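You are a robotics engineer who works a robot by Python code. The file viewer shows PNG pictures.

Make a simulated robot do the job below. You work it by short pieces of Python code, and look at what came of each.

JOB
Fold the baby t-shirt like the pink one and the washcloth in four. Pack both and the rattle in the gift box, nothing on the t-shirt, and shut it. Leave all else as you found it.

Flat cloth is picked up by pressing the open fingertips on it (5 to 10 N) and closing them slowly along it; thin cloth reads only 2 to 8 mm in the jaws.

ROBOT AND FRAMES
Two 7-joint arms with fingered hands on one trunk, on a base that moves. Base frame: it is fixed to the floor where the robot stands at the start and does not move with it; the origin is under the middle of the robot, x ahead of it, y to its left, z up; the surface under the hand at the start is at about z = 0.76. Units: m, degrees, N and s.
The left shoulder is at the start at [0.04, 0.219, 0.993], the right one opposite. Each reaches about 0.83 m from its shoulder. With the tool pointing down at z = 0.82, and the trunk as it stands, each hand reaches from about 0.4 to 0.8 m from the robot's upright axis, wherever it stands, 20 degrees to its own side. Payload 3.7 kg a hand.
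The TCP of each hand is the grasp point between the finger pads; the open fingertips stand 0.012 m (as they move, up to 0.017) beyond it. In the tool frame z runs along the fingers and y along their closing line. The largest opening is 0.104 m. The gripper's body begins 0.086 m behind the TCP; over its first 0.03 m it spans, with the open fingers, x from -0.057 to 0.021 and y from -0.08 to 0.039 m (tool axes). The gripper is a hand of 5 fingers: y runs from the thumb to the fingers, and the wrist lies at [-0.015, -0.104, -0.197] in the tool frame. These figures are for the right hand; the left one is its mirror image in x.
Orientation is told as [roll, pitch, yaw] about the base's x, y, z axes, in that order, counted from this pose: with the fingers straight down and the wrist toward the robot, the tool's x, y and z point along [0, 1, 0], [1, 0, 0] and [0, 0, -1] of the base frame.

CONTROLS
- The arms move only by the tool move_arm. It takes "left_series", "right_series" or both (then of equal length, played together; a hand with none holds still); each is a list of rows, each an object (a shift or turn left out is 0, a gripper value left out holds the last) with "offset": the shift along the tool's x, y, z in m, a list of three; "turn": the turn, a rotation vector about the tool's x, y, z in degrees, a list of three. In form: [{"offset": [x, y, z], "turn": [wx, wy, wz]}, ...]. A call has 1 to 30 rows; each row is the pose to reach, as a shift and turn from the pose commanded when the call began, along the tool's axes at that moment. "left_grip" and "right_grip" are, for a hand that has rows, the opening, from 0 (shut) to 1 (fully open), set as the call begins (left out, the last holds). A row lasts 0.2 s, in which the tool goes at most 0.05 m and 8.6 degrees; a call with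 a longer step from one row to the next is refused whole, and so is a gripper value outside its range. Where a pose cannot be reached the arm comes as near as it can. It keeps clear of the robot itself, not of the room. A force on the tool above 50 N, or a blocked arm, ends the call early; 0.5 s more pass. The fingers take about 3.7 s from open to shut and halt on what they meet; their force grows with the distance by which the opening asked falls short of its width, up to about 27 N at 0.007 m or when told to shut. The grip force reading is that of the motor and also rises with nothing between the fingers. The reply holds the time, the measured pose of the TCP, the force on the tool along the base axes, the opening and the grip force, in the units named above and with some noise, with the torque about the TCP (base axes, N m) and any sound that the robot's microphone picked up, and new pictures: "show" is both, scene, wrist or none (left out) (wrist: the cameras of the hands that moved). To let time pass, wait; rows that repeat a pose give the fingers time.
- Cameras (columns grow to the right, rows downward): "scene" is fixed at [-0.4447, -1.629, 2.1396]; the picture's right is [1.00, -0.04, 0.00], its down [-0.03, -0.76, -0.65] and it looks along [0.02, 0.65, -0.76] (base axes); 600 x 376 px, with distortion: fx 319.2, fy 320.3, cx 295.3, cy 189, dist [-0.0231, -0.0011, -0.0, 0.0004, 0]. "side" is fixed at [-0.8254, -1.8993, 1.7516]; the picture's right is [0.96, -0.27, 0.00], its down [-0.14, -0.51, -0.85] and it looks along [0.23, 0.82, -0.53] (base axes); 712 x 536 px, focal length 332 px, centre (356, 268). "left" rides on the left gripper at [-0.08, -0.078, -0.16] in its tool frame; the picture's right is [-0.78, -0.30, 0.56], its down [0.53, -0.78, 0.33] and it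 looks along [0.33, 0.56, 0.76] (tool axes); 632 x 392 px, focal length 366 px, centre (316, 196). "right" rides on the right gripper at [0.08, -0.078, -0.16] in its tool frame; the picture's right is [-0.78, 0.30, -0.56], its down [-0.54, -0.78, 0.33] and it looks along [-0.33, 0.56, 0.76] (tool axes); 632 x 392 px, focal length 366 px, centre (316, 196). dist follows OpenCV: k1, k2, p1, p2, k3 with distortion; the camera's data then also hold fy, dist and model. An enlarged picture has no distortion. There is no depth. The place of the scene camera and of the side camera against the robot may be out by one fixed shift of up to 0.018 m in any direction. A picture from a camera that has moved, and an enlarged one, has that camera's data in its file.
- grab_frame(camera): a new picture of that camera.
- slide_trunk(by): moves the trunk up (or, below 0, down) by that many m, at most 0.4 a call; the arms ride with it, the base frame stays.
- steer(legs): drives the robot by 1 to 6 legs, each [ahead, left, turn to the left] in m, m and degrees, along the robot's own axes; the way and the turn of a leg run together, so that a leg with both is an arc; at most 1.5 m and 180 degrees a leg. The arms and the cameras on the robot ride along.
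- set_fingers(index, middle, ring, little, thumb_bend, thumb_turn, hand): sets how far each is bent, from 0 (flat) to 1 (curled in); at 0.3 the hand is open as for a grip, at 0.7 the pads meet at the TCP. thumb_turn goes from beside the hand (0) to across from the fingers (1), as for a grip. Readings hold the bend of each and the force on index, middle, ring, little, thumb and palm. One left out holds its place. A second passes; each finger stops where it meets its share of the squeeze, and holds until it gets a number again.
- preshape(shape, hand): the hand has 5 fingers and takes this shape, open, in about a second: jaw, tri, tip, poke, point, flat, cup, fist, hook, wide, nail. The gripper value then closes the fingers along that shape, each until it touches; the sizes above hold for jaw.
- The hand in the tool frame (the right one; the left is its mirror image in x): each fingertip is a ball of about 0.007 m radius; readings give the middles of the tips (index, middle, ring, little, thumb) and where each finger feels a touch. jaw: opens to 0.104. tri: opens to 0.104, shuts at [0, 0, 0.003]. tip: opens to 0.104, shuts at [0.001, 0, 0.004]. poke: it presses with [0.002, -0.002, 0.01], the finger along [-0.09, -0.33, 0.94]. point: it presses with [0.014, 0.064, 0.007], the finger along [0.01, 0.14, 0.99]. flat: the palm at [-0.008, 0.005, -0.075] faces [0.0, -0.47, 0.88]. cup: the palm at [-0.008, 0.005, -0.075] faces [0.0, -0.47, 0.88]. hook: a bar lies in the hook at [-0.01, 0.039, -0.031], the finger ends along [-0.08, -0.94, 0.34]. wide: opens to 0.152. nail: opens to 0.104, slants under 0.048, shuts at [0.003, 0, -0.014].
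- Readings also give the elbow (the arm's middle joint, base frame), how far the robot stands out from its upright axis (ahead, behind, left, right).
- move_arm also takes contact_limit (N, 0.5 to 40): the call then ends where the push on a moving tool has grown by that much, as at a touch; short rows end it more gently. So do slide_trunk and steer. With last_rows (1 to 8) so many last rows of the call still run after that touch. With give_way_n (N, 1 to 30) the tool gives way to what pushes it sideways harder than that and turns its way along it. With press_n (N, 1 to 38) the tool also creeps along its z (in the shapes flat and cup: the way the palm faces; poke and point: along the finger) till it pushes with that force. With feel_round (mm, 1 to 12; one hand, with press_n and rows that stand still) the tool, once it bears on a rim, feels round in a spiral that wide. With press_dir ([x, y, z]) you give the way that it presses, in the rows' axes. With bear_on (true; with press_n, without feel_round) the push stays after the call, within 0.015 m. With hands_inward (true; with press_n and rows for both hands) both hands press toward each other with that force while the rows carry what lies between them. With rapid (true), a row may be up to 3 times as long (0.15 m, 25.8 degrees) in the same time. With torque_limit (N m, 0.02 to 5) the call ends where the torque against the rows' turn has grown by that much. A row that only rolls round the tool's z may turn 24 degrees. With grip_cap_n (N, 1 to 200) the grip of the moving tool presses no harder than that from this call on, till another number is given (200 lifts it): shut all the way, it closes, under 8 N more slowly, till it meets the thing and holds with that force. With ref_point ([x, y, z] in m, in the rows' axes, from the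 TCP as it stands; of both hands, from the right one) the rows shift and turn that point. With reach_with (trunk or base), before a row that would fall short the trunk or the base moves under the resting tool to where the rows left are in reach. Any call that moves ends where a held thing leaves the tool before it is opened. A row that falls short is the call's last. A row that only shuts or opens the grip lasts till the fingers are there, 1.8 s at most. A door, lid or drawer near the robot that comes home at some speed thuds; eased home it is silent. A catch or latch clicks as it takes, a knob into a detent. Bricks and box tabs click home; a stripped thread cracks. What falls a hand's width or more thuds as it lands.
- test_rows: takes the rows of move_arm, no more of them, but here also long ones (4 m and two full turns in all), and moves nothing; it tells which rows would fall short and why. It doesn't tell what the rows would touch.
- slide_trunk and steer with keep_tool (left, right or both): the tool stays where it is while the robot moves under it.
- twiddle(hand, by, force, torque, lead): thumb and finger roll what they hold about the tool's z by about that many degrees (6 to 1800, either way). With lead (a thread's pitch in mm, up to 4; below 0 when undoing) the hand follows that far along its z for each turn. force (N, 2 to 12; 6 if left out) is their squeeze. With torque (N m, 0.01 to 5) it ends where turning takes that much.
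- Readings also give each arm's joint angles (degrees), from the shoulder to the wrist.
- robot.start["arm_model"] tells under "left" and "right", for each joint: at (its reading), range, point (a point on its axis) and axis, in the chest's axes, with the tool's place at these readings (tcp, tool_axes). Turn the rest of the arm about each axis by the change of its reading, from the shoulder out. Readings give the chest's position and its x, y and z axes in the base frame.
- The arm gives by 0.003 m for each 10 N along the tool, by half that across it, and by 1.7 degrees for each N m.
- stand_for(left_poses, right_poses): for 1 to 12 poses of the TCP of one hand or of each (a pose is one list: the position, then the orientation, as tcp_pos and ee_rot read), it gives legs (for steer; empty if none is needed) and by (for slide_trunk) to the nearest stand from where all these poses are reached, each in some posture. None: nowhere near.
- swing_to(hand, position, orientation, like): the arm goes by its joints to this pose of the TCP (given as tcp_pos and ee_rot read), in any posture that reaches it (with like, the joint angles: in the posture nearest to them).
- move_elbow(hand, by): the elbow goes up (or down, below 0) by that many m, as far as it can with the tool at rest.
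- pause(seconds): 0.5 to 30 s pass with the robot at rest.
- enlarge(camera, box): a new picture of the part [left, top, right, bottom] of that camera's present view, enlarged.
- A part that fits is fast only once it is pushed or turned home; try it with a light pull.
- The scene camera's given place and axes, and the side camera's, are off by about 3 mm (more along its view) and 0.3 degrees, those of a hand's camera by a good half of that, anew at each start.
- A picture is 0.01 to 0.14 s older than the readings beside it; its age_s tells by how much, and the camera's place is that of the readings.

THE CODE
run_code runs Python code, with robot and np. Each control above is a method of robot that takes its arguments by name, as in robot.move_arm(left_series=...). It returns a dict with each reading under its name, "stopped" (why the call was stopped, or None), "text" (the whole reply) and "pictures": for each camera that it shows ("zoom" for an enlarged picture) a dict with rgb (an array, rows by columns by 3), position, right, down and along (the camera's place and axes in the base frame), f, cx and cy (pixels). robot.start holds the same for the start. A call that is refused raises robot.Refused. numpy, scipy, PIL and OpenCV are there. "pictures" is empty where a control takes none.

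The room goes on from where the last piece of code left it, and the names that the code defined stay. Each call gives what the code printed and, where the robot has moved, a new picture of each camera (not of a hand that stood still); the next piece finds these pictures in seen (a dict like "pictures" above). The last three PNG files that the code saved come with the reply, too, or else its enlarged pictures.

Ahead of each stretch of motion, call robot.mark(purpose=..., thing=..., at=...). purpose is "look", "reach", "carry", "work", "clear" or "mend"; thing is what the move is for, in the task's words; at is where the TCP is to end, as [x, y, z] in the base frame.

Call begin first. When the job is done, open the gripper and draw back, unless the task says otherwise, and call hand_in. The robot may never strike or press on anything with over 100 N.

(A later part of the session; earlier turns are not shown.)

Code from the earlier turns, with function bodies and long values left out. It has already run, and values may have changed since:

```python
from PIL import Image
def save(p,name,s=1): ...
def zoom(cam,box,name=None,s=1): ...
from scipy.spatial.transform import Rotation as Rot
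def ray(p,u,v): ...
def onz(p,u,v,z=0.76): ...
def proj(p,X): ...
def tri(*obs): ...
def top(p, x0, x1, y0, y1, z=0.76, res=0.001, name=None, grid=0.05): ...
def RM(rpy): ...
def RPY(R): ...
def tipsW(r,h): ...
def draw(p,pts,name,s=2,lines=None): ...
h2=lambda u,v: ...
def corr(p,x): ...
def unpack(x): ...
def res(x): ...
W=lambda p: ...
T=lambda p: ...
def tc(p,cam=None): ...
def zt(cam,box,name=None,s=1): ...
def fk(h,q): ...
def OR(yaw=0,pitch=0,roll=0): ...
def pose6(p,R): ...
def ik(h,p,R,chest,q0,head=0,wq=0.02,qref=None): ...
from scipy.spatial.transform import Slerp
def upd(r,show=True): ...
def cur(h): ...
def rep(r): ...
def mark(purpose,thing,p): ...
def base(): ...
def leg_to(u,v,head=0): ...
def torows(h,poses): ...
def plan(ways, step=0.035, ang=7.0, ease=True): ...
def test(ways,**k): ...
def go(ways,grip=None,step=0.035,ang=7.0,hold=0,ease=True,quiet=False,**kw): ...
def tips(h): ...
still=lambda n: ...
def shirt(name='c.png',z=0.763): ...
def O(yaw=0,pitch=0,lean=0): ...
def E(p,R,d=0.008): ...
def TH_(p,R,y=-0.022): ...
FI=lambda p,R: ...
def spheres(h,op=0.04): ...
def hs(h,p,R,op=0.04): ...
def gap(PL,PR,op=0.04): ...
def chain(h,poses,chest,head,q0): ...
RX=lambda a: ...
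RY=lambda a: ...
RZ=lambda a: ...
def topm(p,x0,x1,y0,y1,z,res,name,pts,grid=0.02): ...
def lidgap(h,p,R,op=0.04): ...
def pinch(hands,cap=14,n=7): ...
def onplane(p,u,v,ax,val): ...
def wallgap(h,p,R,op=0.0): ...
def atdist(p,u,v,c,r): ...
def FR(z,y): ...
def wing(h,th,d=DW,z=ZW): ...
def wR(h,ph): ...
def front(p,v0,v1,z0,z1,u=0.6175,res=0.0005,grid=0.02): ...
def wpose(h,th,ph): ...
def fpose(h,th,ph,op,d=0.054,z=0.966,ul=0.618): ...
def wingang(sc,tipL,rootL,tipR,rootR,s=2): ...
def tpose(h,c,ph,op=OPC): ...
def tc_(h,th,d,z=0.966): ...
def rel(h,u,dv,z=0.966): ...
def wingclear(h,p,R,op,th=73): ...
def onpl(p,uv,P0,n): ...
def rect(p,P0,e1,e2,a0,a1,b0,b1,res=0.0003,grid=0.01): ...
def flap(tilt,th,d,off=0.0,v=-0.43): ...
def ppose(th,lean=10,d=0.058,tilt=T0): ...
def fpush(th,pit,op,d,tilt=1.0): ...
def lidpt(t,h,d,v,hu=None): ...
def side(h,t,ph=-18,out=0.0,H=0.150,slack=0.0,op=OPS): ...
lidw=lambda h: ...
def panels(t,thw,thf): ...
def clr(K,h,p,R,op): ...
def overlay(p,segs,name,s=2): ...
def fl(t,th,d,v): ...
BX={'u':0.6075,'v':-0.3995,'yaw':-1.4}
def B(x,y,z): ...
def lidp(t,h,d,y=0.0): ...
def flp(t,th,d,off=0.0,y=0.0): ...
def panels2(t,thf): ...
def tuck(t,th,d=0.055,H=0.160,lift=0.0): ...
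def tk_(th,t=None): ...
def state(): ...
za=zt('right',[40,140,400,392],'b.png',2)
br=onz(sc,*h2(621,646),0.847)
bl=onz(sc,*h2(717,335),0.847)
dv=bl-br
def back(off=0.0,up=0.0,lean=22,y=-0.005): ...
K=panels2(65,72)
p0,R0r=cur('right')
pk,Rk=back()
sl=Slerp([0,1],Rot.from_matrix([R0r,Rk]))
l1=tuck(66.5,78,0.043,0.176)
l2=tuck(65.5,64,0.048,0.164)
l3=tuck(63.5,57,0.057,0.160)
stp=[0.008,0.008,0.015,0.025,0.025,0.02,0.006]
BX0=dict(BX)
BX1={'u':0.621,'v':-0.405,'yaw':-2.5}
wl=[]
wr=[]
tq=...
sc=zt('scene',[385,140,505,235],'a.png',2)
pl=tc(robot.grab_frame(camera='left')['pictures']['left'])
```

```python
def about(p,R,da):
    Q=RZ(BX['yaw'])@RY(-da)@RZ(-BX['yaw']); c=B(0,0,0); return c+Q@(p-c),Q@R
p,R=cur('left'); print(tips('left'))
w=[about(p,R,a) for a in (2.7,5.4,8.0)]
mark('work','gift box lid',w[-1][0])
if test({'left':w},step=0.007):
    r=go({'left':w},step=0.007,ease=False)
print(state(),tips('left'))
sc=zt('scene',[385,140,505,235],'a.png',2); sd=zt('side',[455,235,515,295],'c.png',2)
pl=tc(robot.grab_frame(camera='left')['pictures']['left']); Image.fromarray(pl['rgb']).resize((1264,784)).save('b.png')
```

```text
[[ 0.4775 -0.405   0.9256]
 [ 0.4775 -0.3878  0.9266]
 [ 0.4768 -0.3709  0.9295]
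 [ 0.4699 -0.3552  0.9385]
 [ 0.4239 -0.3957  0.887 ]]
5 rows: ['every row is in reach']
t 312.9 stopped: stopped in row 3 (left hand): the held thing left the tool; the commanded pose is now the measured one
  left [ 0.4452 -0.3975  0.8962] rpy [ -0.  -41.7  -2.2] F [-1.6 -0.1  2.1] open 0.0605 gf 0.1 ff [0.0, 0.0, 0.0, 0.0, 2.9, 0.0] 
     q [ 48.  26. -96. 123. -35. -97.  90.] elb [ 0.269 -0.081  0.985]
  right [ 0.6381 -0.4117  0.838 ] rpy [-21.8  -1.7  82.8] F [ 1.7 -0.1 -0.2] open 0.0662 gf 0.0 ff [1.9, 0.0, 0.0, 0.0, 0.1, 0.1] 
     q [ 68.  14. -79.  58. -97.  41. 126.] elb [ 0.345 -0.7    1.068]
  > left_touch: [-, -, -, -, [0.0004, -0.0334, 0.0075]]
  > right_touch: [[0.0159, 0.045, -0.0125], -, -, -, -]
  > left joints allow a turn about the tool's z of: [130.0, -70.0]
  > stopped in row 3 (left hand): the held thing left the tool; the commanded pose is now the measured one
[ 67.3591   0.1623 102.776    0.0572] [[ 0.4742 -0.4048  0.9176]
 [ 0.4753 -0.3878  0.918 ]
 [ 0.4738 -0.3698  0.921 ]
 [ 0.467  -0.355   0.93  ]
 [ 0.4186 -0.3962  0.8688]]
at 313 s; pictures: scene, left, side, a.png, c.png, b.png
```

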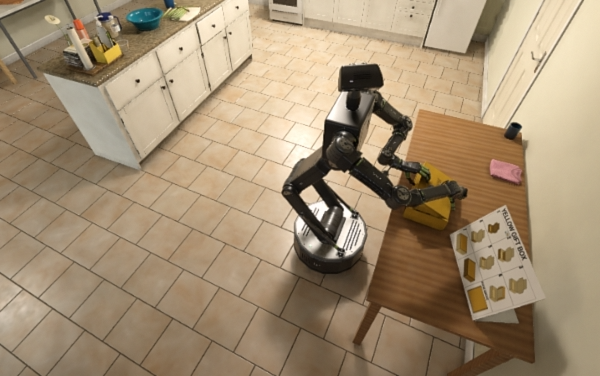

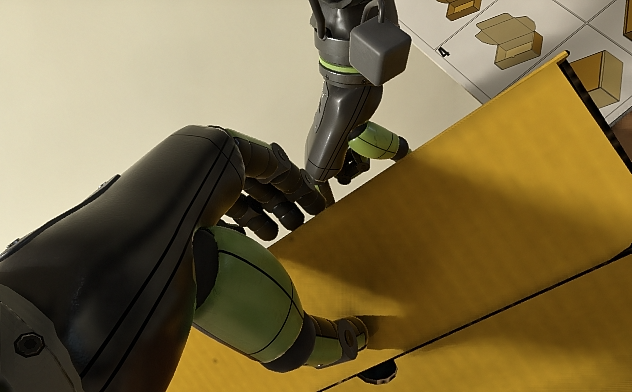

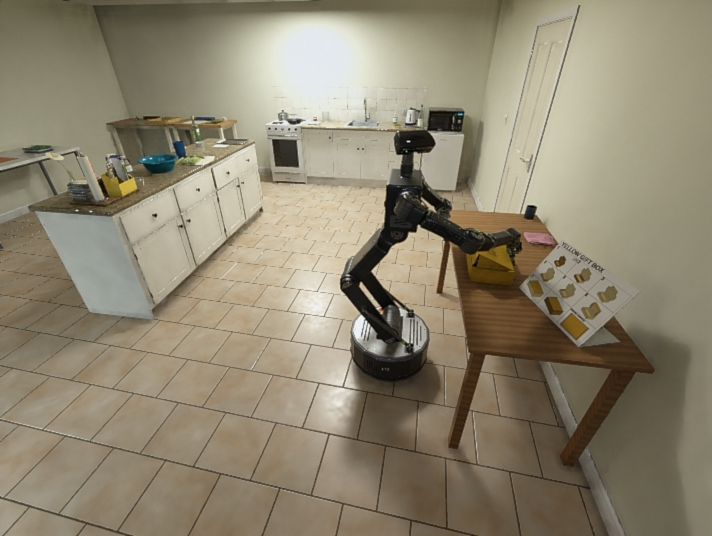

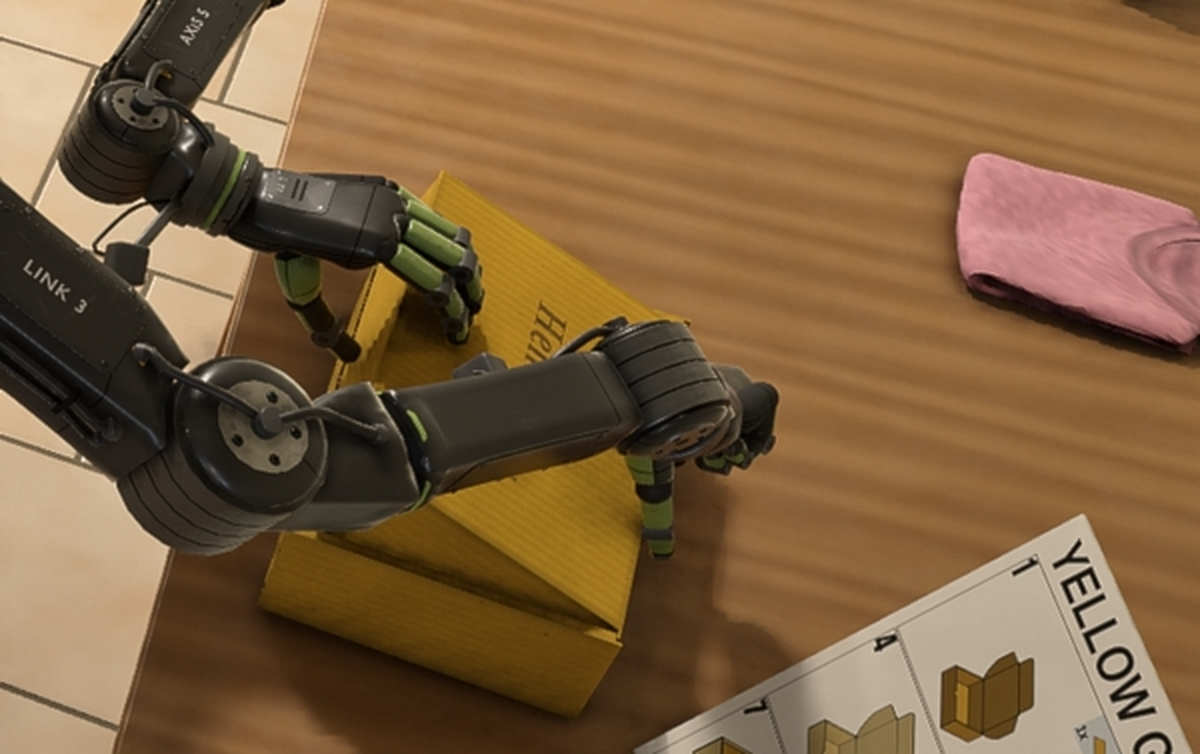

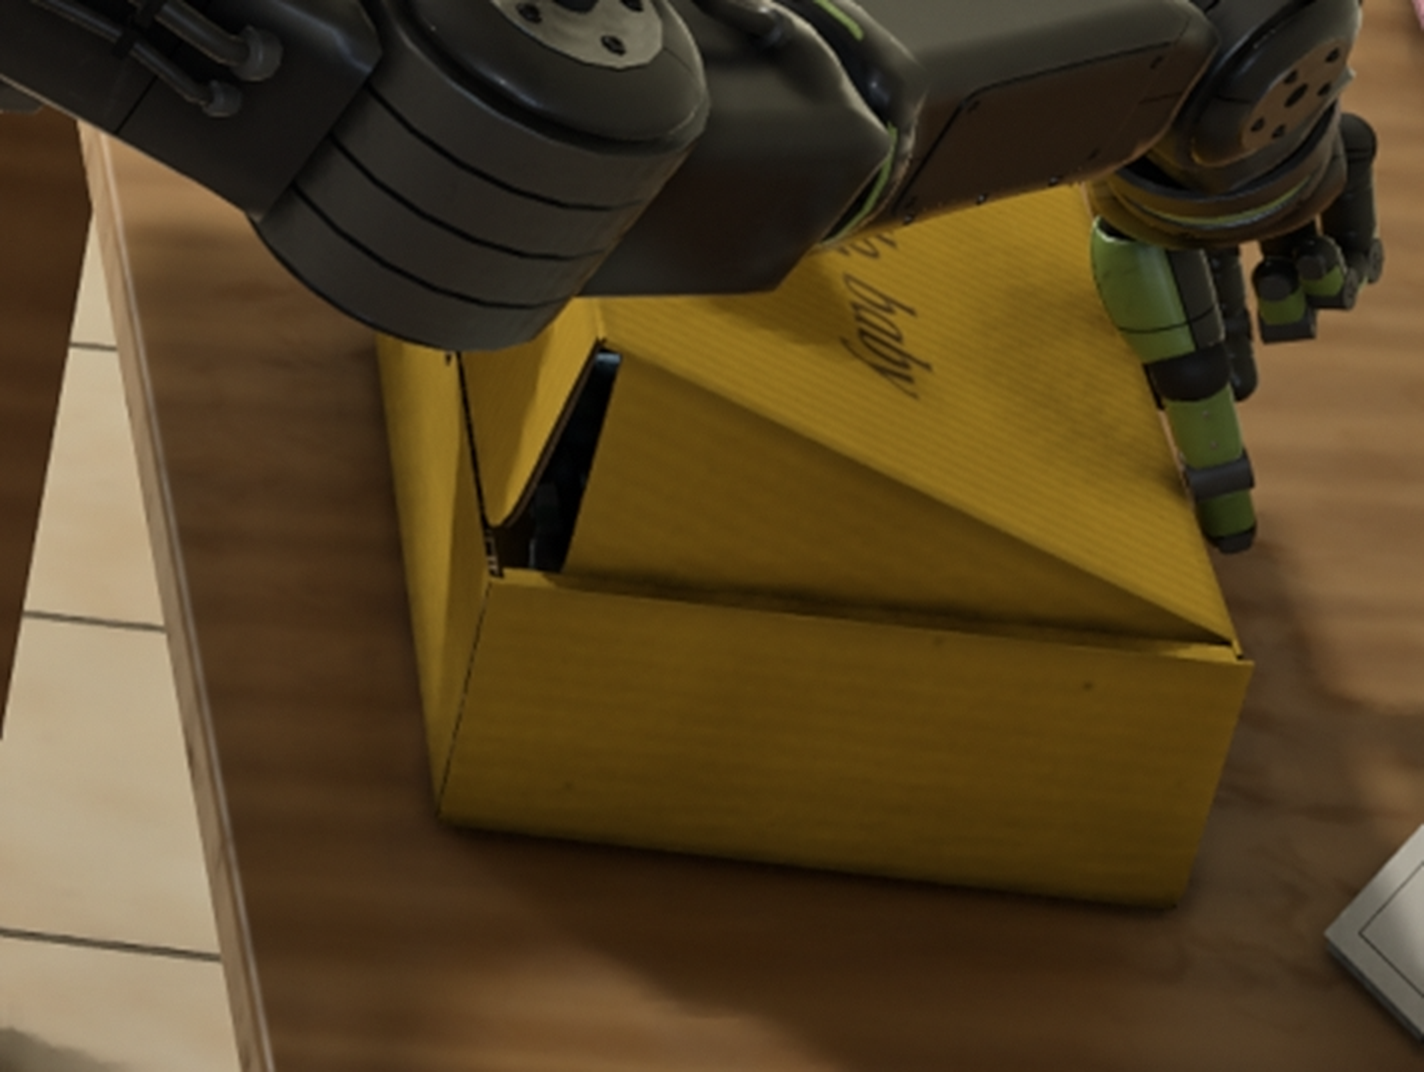

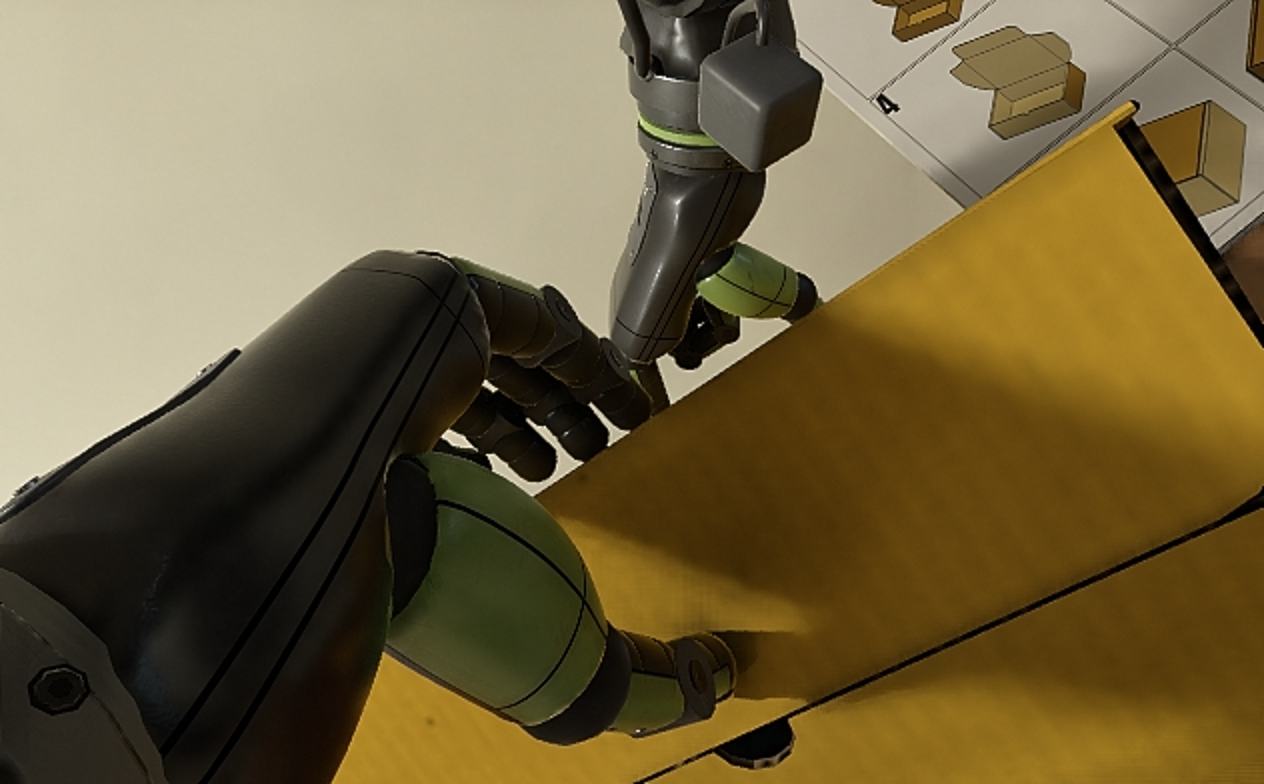

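```python
z1=zt('left',[330,300,470,392],'a.png',2); z2=zt('left',[520,200,632,310],'b.png',2); sd=zt('side',[466,250,488,272],'c.png')
print('crease R',tri((pl,*h2(1135,108)),(zt('side',[455,235,515,295]),*h2(602,343))))
```

```text
crease R (array([ 0.4281, -0.5308,  0.9219]), [0.0005, 0.0005])
at 313 s; pictures: a.png, b.png, c.png
```

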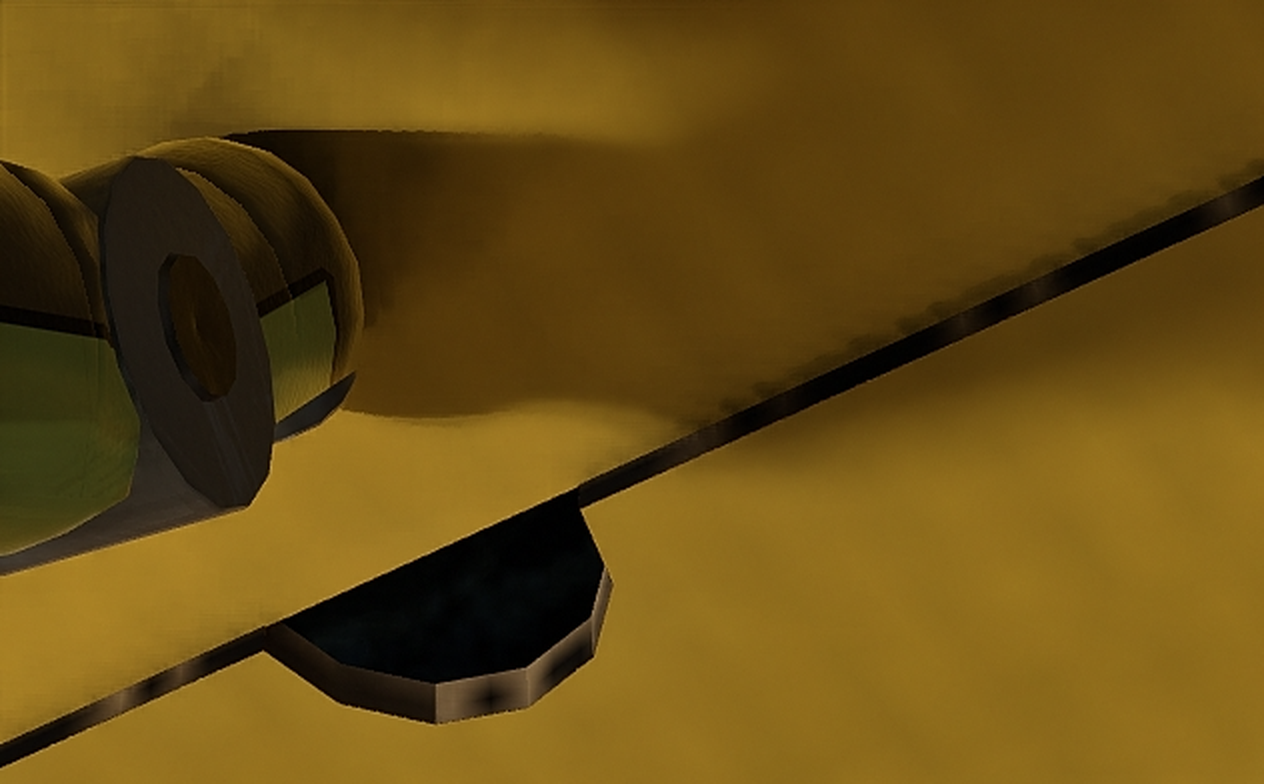

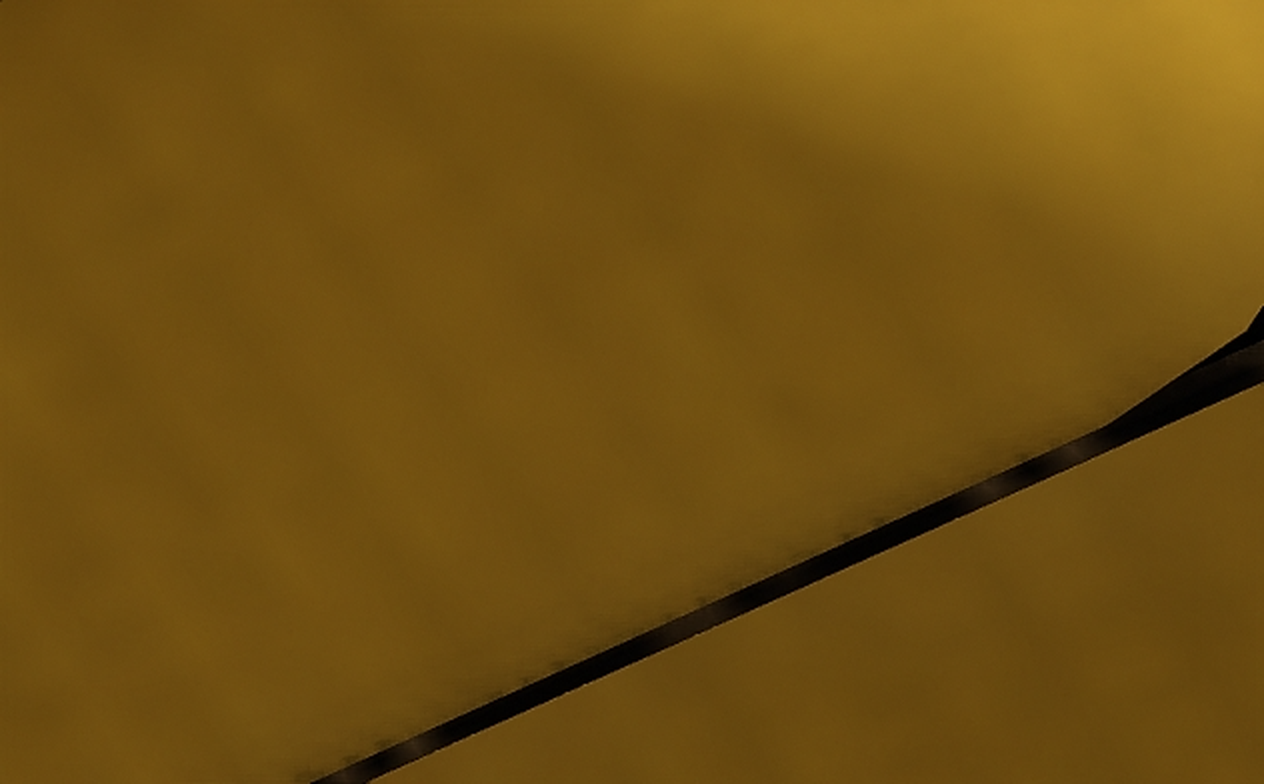

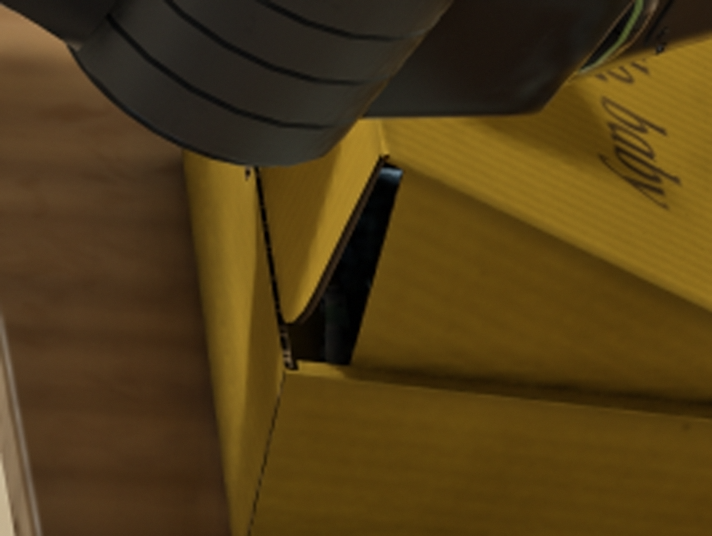

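```python
p,R=cur('left'); p1=p+np.array((0.0042,0,0.0005))
w=[(p1,R)]+[about(p1,R,a) for a in (1.8,3.6)]
r=go({'left':w},step=0.004,ease=False)
print(state(),tips('left'))
sd=zt('side',[462,245,494,277],'c.png')
pl=tc(robot.grab_frame(camera='left')['pictures']['left']); Image.fromarray(pl['rgb']).resize((1264,784)).save('b.png')
```

```text
t 314.1 stopped: None
  left [ 0.445  -0.3979  0.8846] rpy [ -0.2 -45.2  -2.4] F [-3.6  0.9  1.8] open 0.0583 gf 0.1 ff [0.0, 0.1, 0.0, 0.0, 3.8, 0.1] 
     q [ 46.  26. -99. 120. -40. -96.  93.] elb [ 0.263 -0.082  0.978]
  right [ 0.6381 -0.4115  0.8383] rpy [-21.7  -1.5  82.9] F [1.8 0.1 1.2] open 0.0678 gf 0.1 ff [2.3, 0.0, 0.1, 0.0, 0.0, 0.0] 
     q [ 68.  14. -79.  58. -97.  41. 126.] elb [ 0.345 -0.7    1.068]
  > left_touch: [-, -, -, -, [0.0003, -0.0344, 0.0065]]
  > right_touch: [[0.0156, 0.044, -0.0124], -, -, -, -]
  > left joints allow a turn about the tool's z of: [130.0, -80.0]
[ 70.8344   0.1598 106.7046   0.0571] [[ 0.4726 -0.4053  0.9078]
 [ 0.4738 -0.3883  0.9081]
 [ 0.4721 -0.3702  0.9109]
 [ 0.4649 -0.3554  0.9194]
 [ 0.4216 -0.3965  0.8556]]
at 314 s; pictures: scene, left, side, c.png, b.png
```

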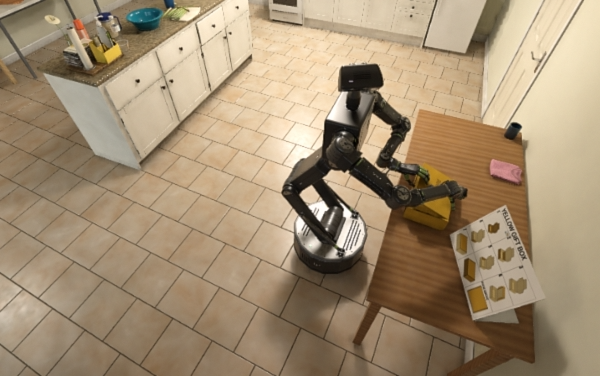

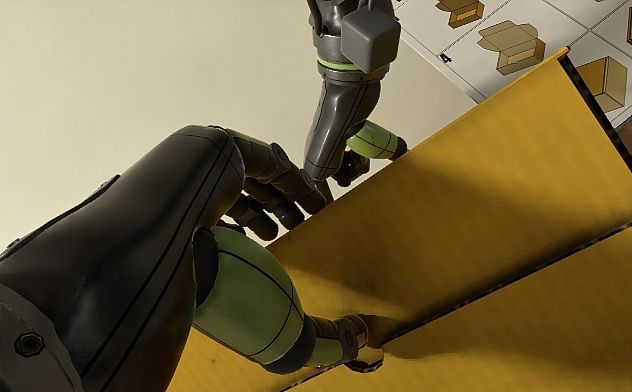

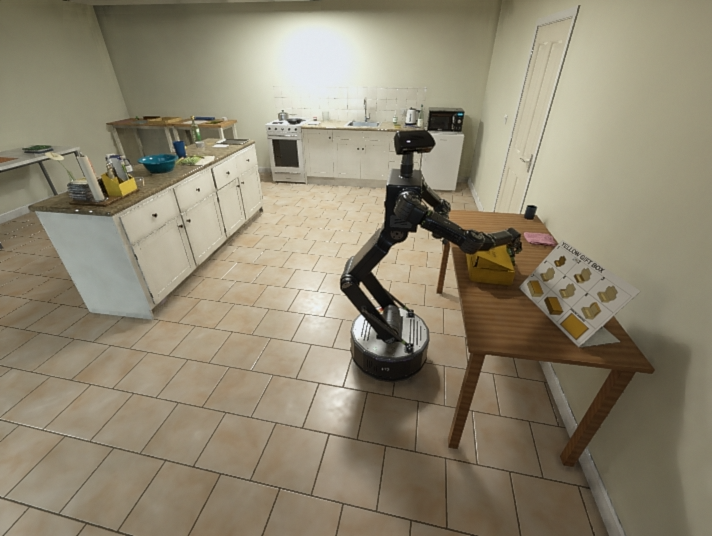

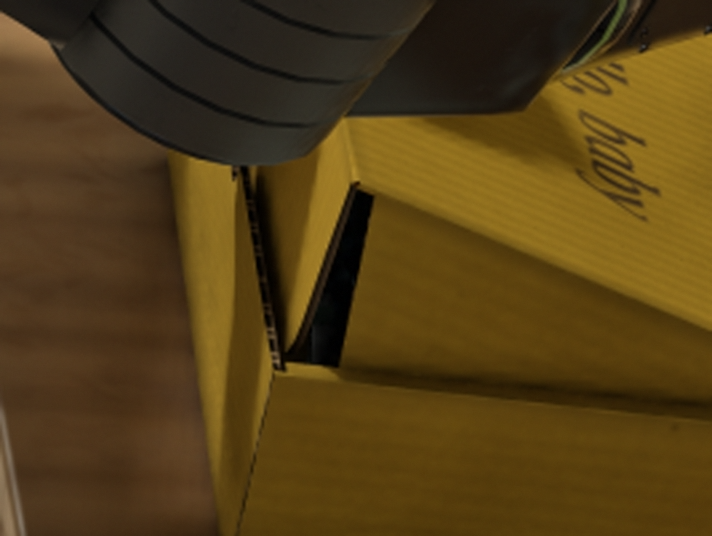

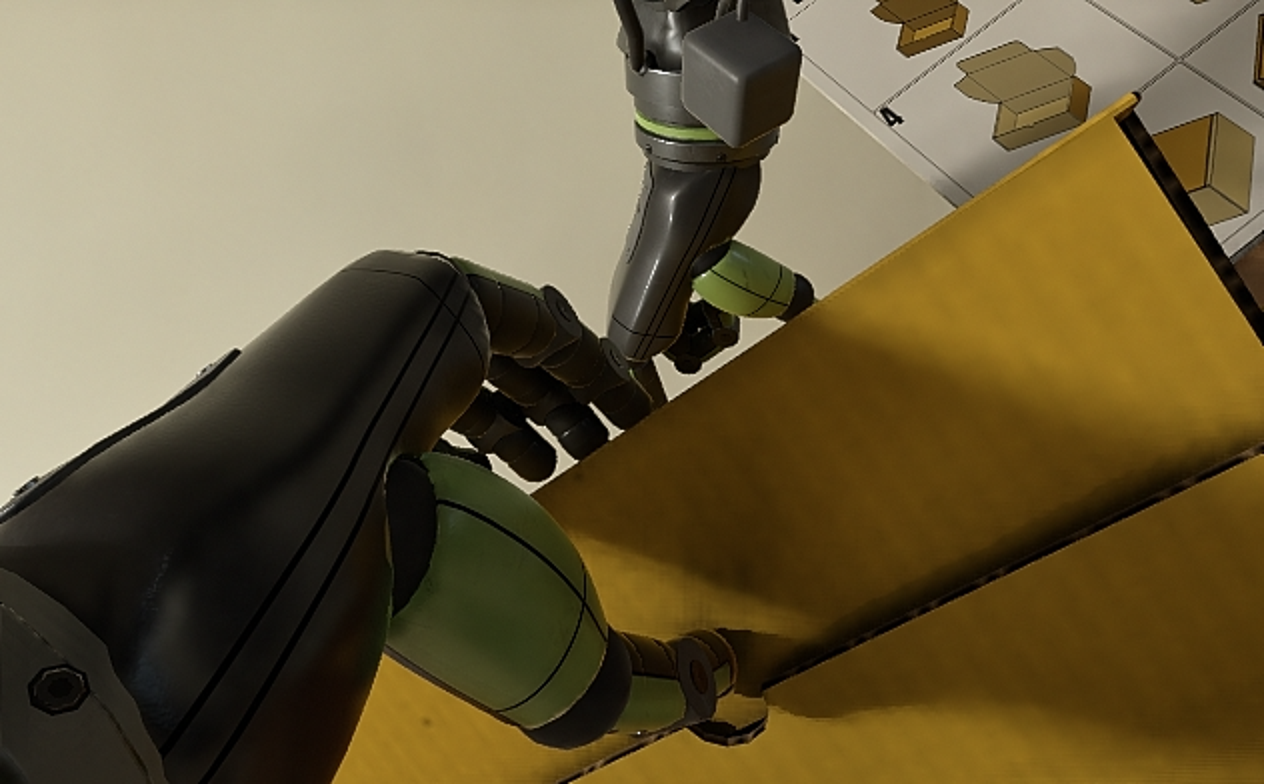

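```python
p,R=cur('left'); locf=R.T@(tips('left')[:2].mean(0)-p); print(locf)
def press(t,pit,H=0.161):
    Rn=O(BX['yaw'],pit); return lidp(t,H,-0.009,0.001)-Rn@locf,Rn
w=[press(73.3,-37),press(76,-28),press(80,-21),press(84,-19),press(87.5,-18)]
mark('work','gift box lid',press(90,-18)[0])
if test({'left':w},step=0.008):
    r=go({'left':w},step=0.008,ang=5)
print(tips('left'))
sc=zt('scene',[385,140,505,235],'a.png',2); sd=zt('side',[455,235,515,295],'c.png',2)
```

```text
[0.0023 0.0364 0.0035]
7 rows: ['every row is in reach']
t 316.4 stopped: None
  left [ 0.427  -0.3977  0.8548] rpy [  0.3 -18.3  -2.4] F [1.3 0.3 2. ] open 0.0581 gf 0.1 ff [0.0, 2.2, 0.0, 0.1, 0.0, 0.1] 
     q [ 47.  25. -86. 123.  -7. -96.  84.] elb [ 0.269 -0.085  0.986]
  right [ 0.6379 -0.4118  0.8381] rpy [-21.6  -1.5  83. ] F [0.5 1.1 1.1] open 0.0678 gf 0.0 ff [0.3, 0.1, 0.0, 0.0, 0.1, 0.0] 
     q [ 68.  14. -79.  59. -97.  41. 126.] elb [ 0.345 -0.7    1.068]
  > left_touch: [-, [0.0092, 0.0364, 0.0121], -, -, -]
  > left joints allow a turn about the tool's z of: [90.0, -50.0]
[[ 0.4621 -0.4054  0.8628]
 [ 0.4633 -0.3884  0.8631]
 [ 0.4632 -0.3704  0.8668]
 [ 0.4606 -0.3558  0.878 ]
 [ 0.393  -0.3958  0.8395]]
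at 316 s; pictures: scene, left, side, a.png, c.png
```

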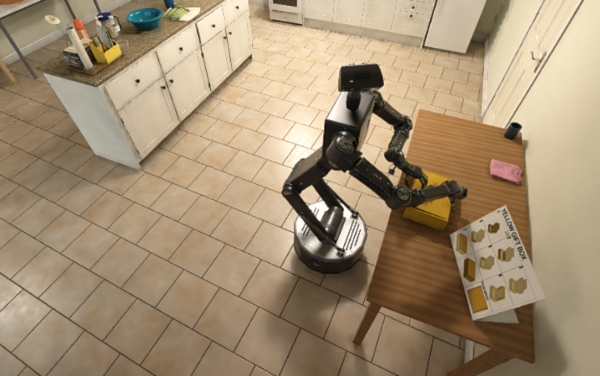

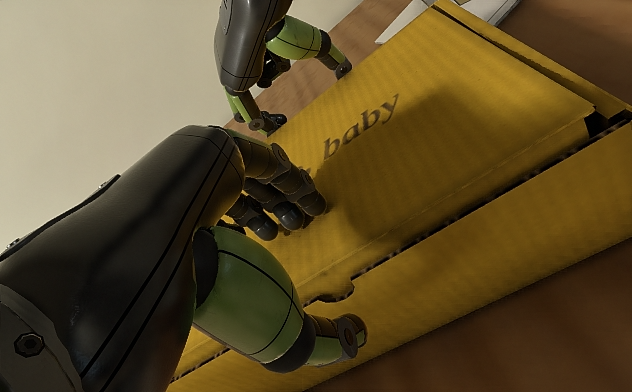

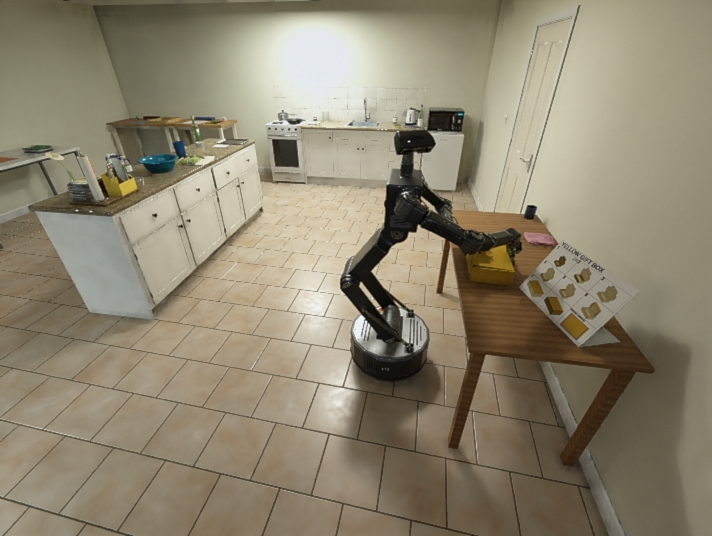

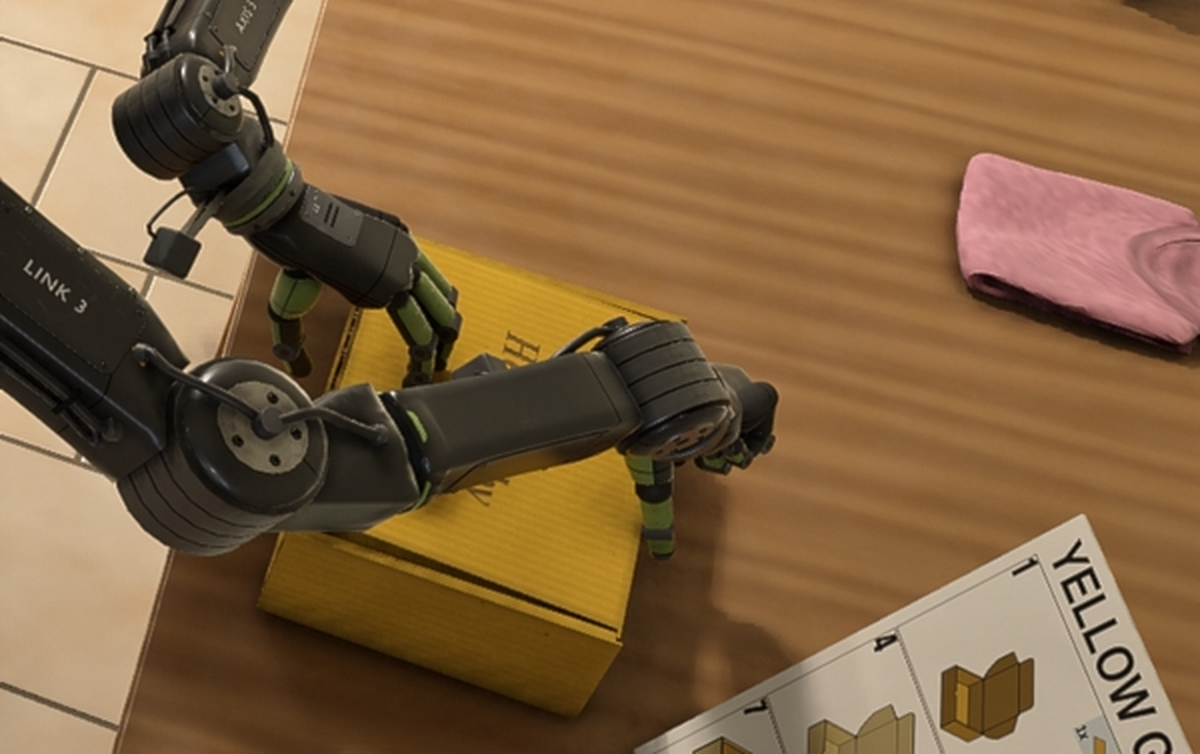

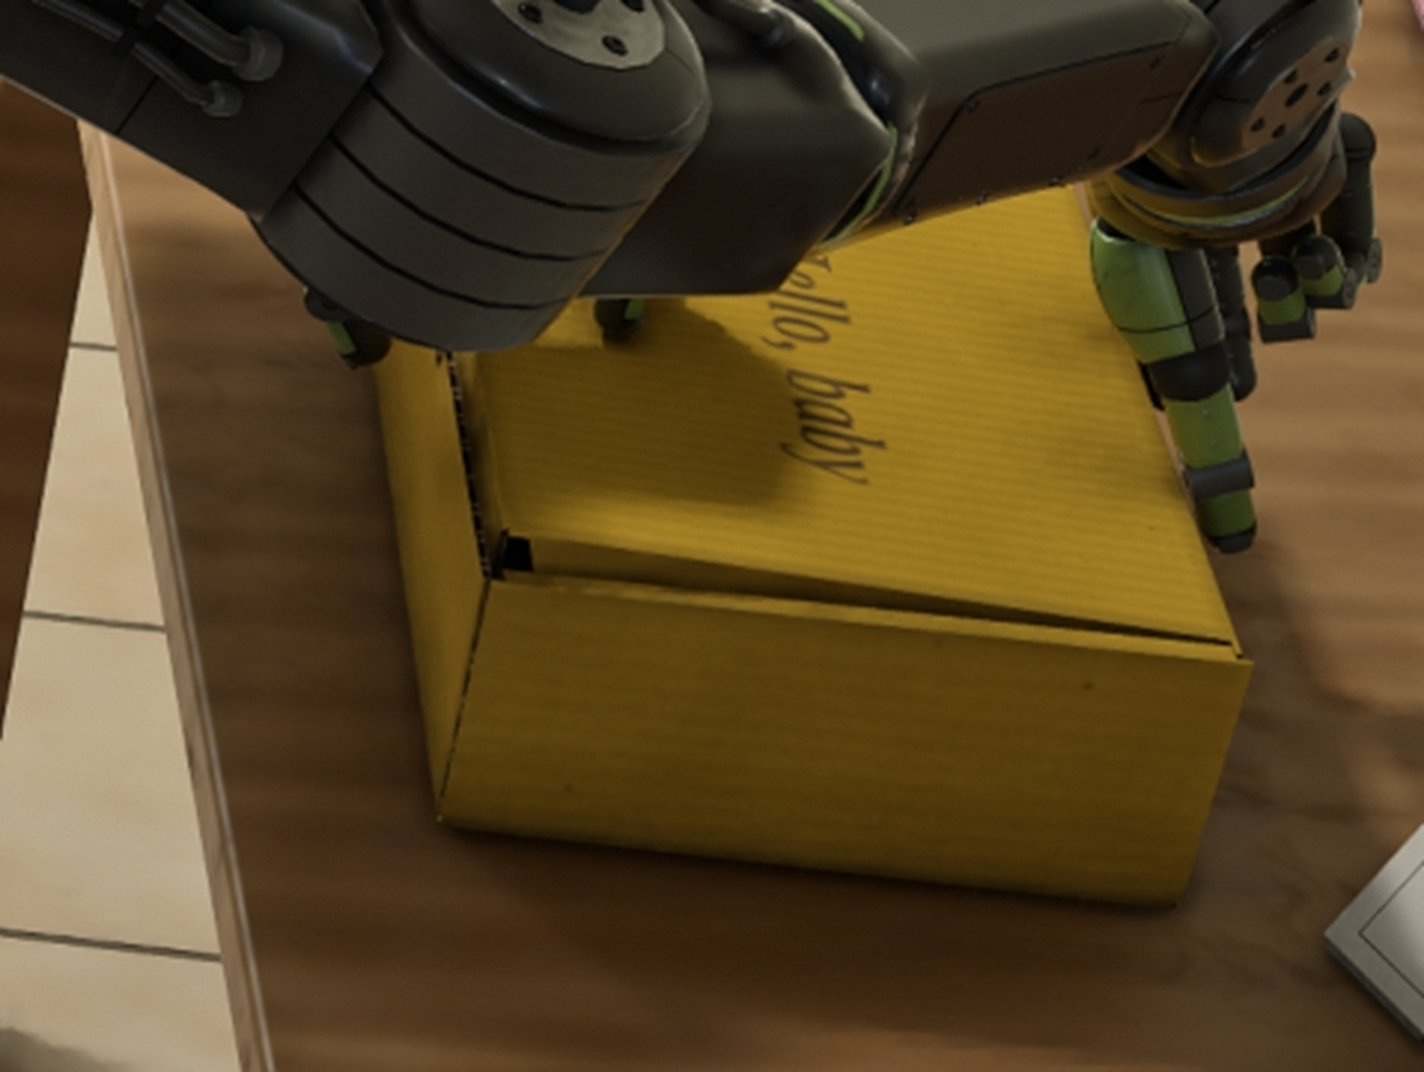

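```python
p,R=cur('left')
r=go({'left':[(p+np.array((0,0,-0.0105)),R)]},step=0.003,ease=False,contact_limit=4)
print(tips('left'))
sd=zt('side',[455,235,515,295],'c.png',2)
```

```text
t 317.7 stopped: None
  left [ 0.4258 -0.3978  0.845 ] rpy [  0.3 -18.3  -2.4] F [ 0.2 -0.   1.2] open 0.0582 gf 0.1 ff [0.0, 1.5, 0.0, 0.0, 0.0, 0.0] 
     q [ 46.  25. -87. 122.  -8. -95.  85.] elb [ 0.264 -0.082  0.98 ]
  right [ 0.6378 -0.4116  0.8382] rpy [-21.8  -1.5  83.1] F [-0.4 -1.1 -0.1] open 0.0678 gf 0.0 ff [0.3, 0.0, 0.0, 0.0, 0.0, 0.0] 
     q [ 68.  14. -79.  59. -97.  41. 126.] elb [ 0.345 -0.7    1.068]
  > left_touch: [-, [0.0084, 0.0349, 0.0116], -, -, -]
  > left joints allow a turn about the tool's z of: [100.0, -60.0]
[[ 0.4609 -0.4055  0.853 ]
 [ 0.4619 -0.3884  0.8532]
 [ 0.462  -0.3705  0.857 ]
 [ 0.4594 -0.3559  0.8682]
 [ 0.3918 -0.3959  0.8297]]
at 318 s; pictures: scene, left, side, c.png
```

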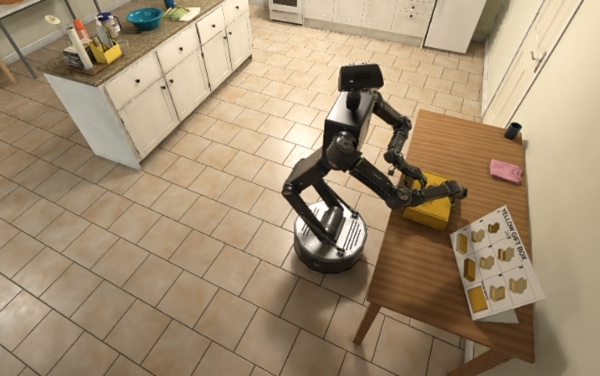

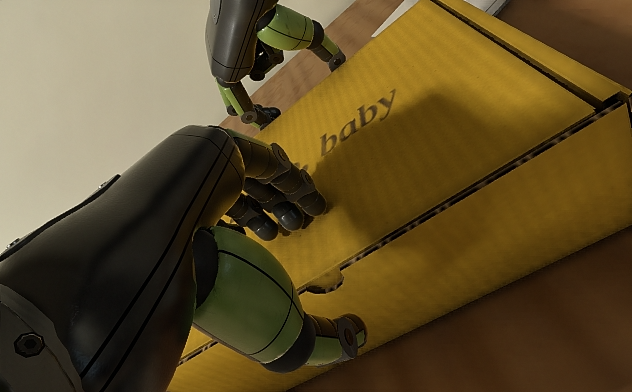

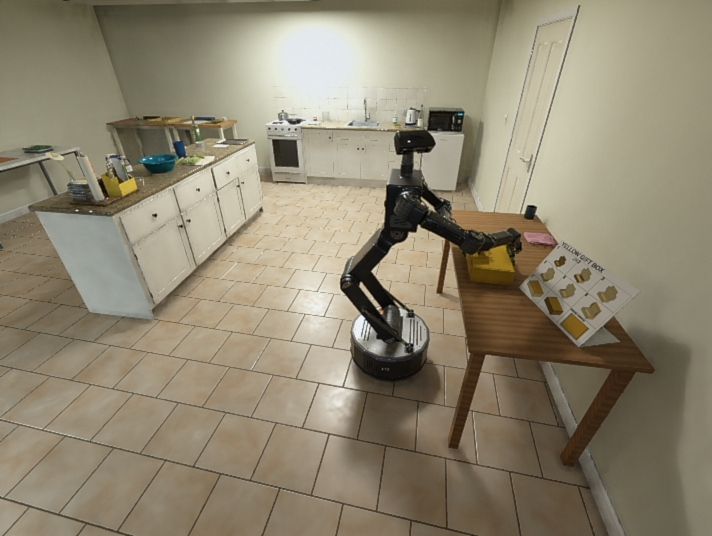

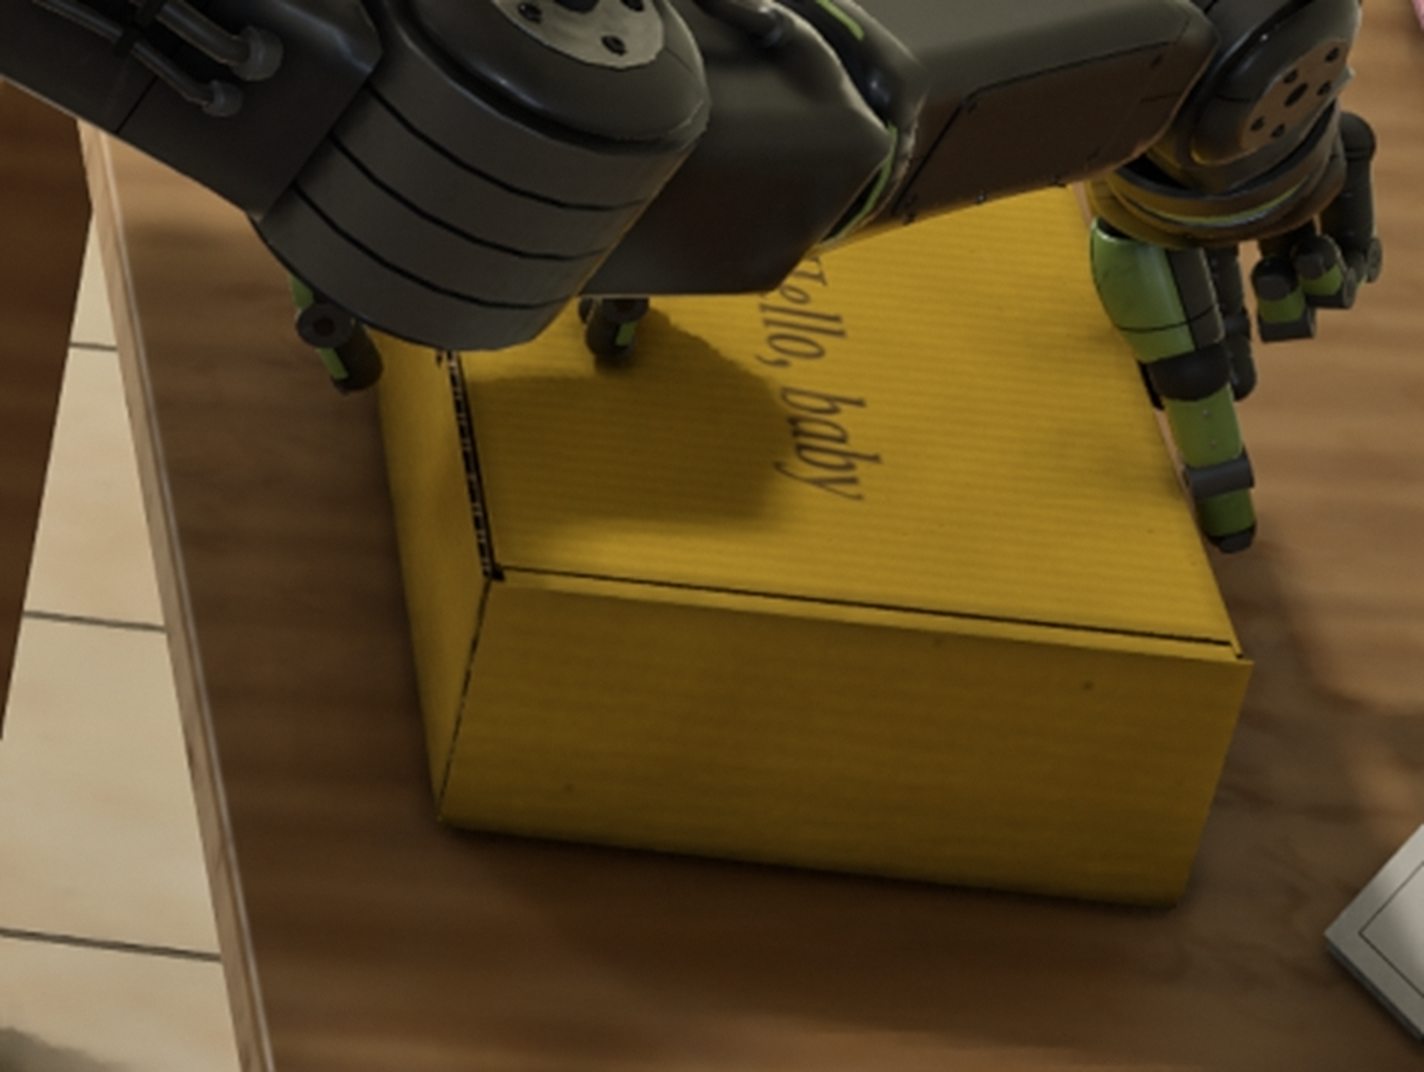

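```python
p,R=cur('left'); q,Q=cur('right')
mark('clear','gift box',(0.42,-0.385,0.90))
r=go({'left':[(p+np.array((0,0,0.012)),R),((0.422,-0.385,0.90),O(-5,-18))],'right':[(q+np.array((0.006,0,0.01)),Q),((0.632,-0.43,0.90),Q)]},step=[0.008,0.018],grip={'left':0.9,'right':0.9})
sd=zt('side',[455,235,515,295],'c.png',2)
```

```text
t 319.3 stopped: None
  left [ 0.4226 -0.3851  0.9016] rpy [ -0.1 -17.7  -4.9] F [ 0.2  0.1 -0.5] open 0.0959 gf 0.0 ff [0.0, 0.0, 0.1, 0.1, 0.1, 0.0] 
     q [ 51.  29. -82. 131.   0. -98.  80.] elb [ 0.275 -0.068  1.003]
  right [ 0.6304 -0.4298  0.8999] rpy [-21.8  -1.5  82.9] F [-0.8 -0.4  1.4] open 0.0946 gf 0.1 ff [0.0, 0.1, 0.0, 0.0, 0.0, 0.1] 
     q [ 73.  20. -78.  69. -97.  46. 133.] elb [ 0.343 -0.735  1.097]
  > left joints allow a turn about the tool's z of: [290.0, -20.0]
  > right joints allow a turn about the tool's z of: [20.0, -50.0]
at 319 s; pictures: scene, right, left, side, c.png
```

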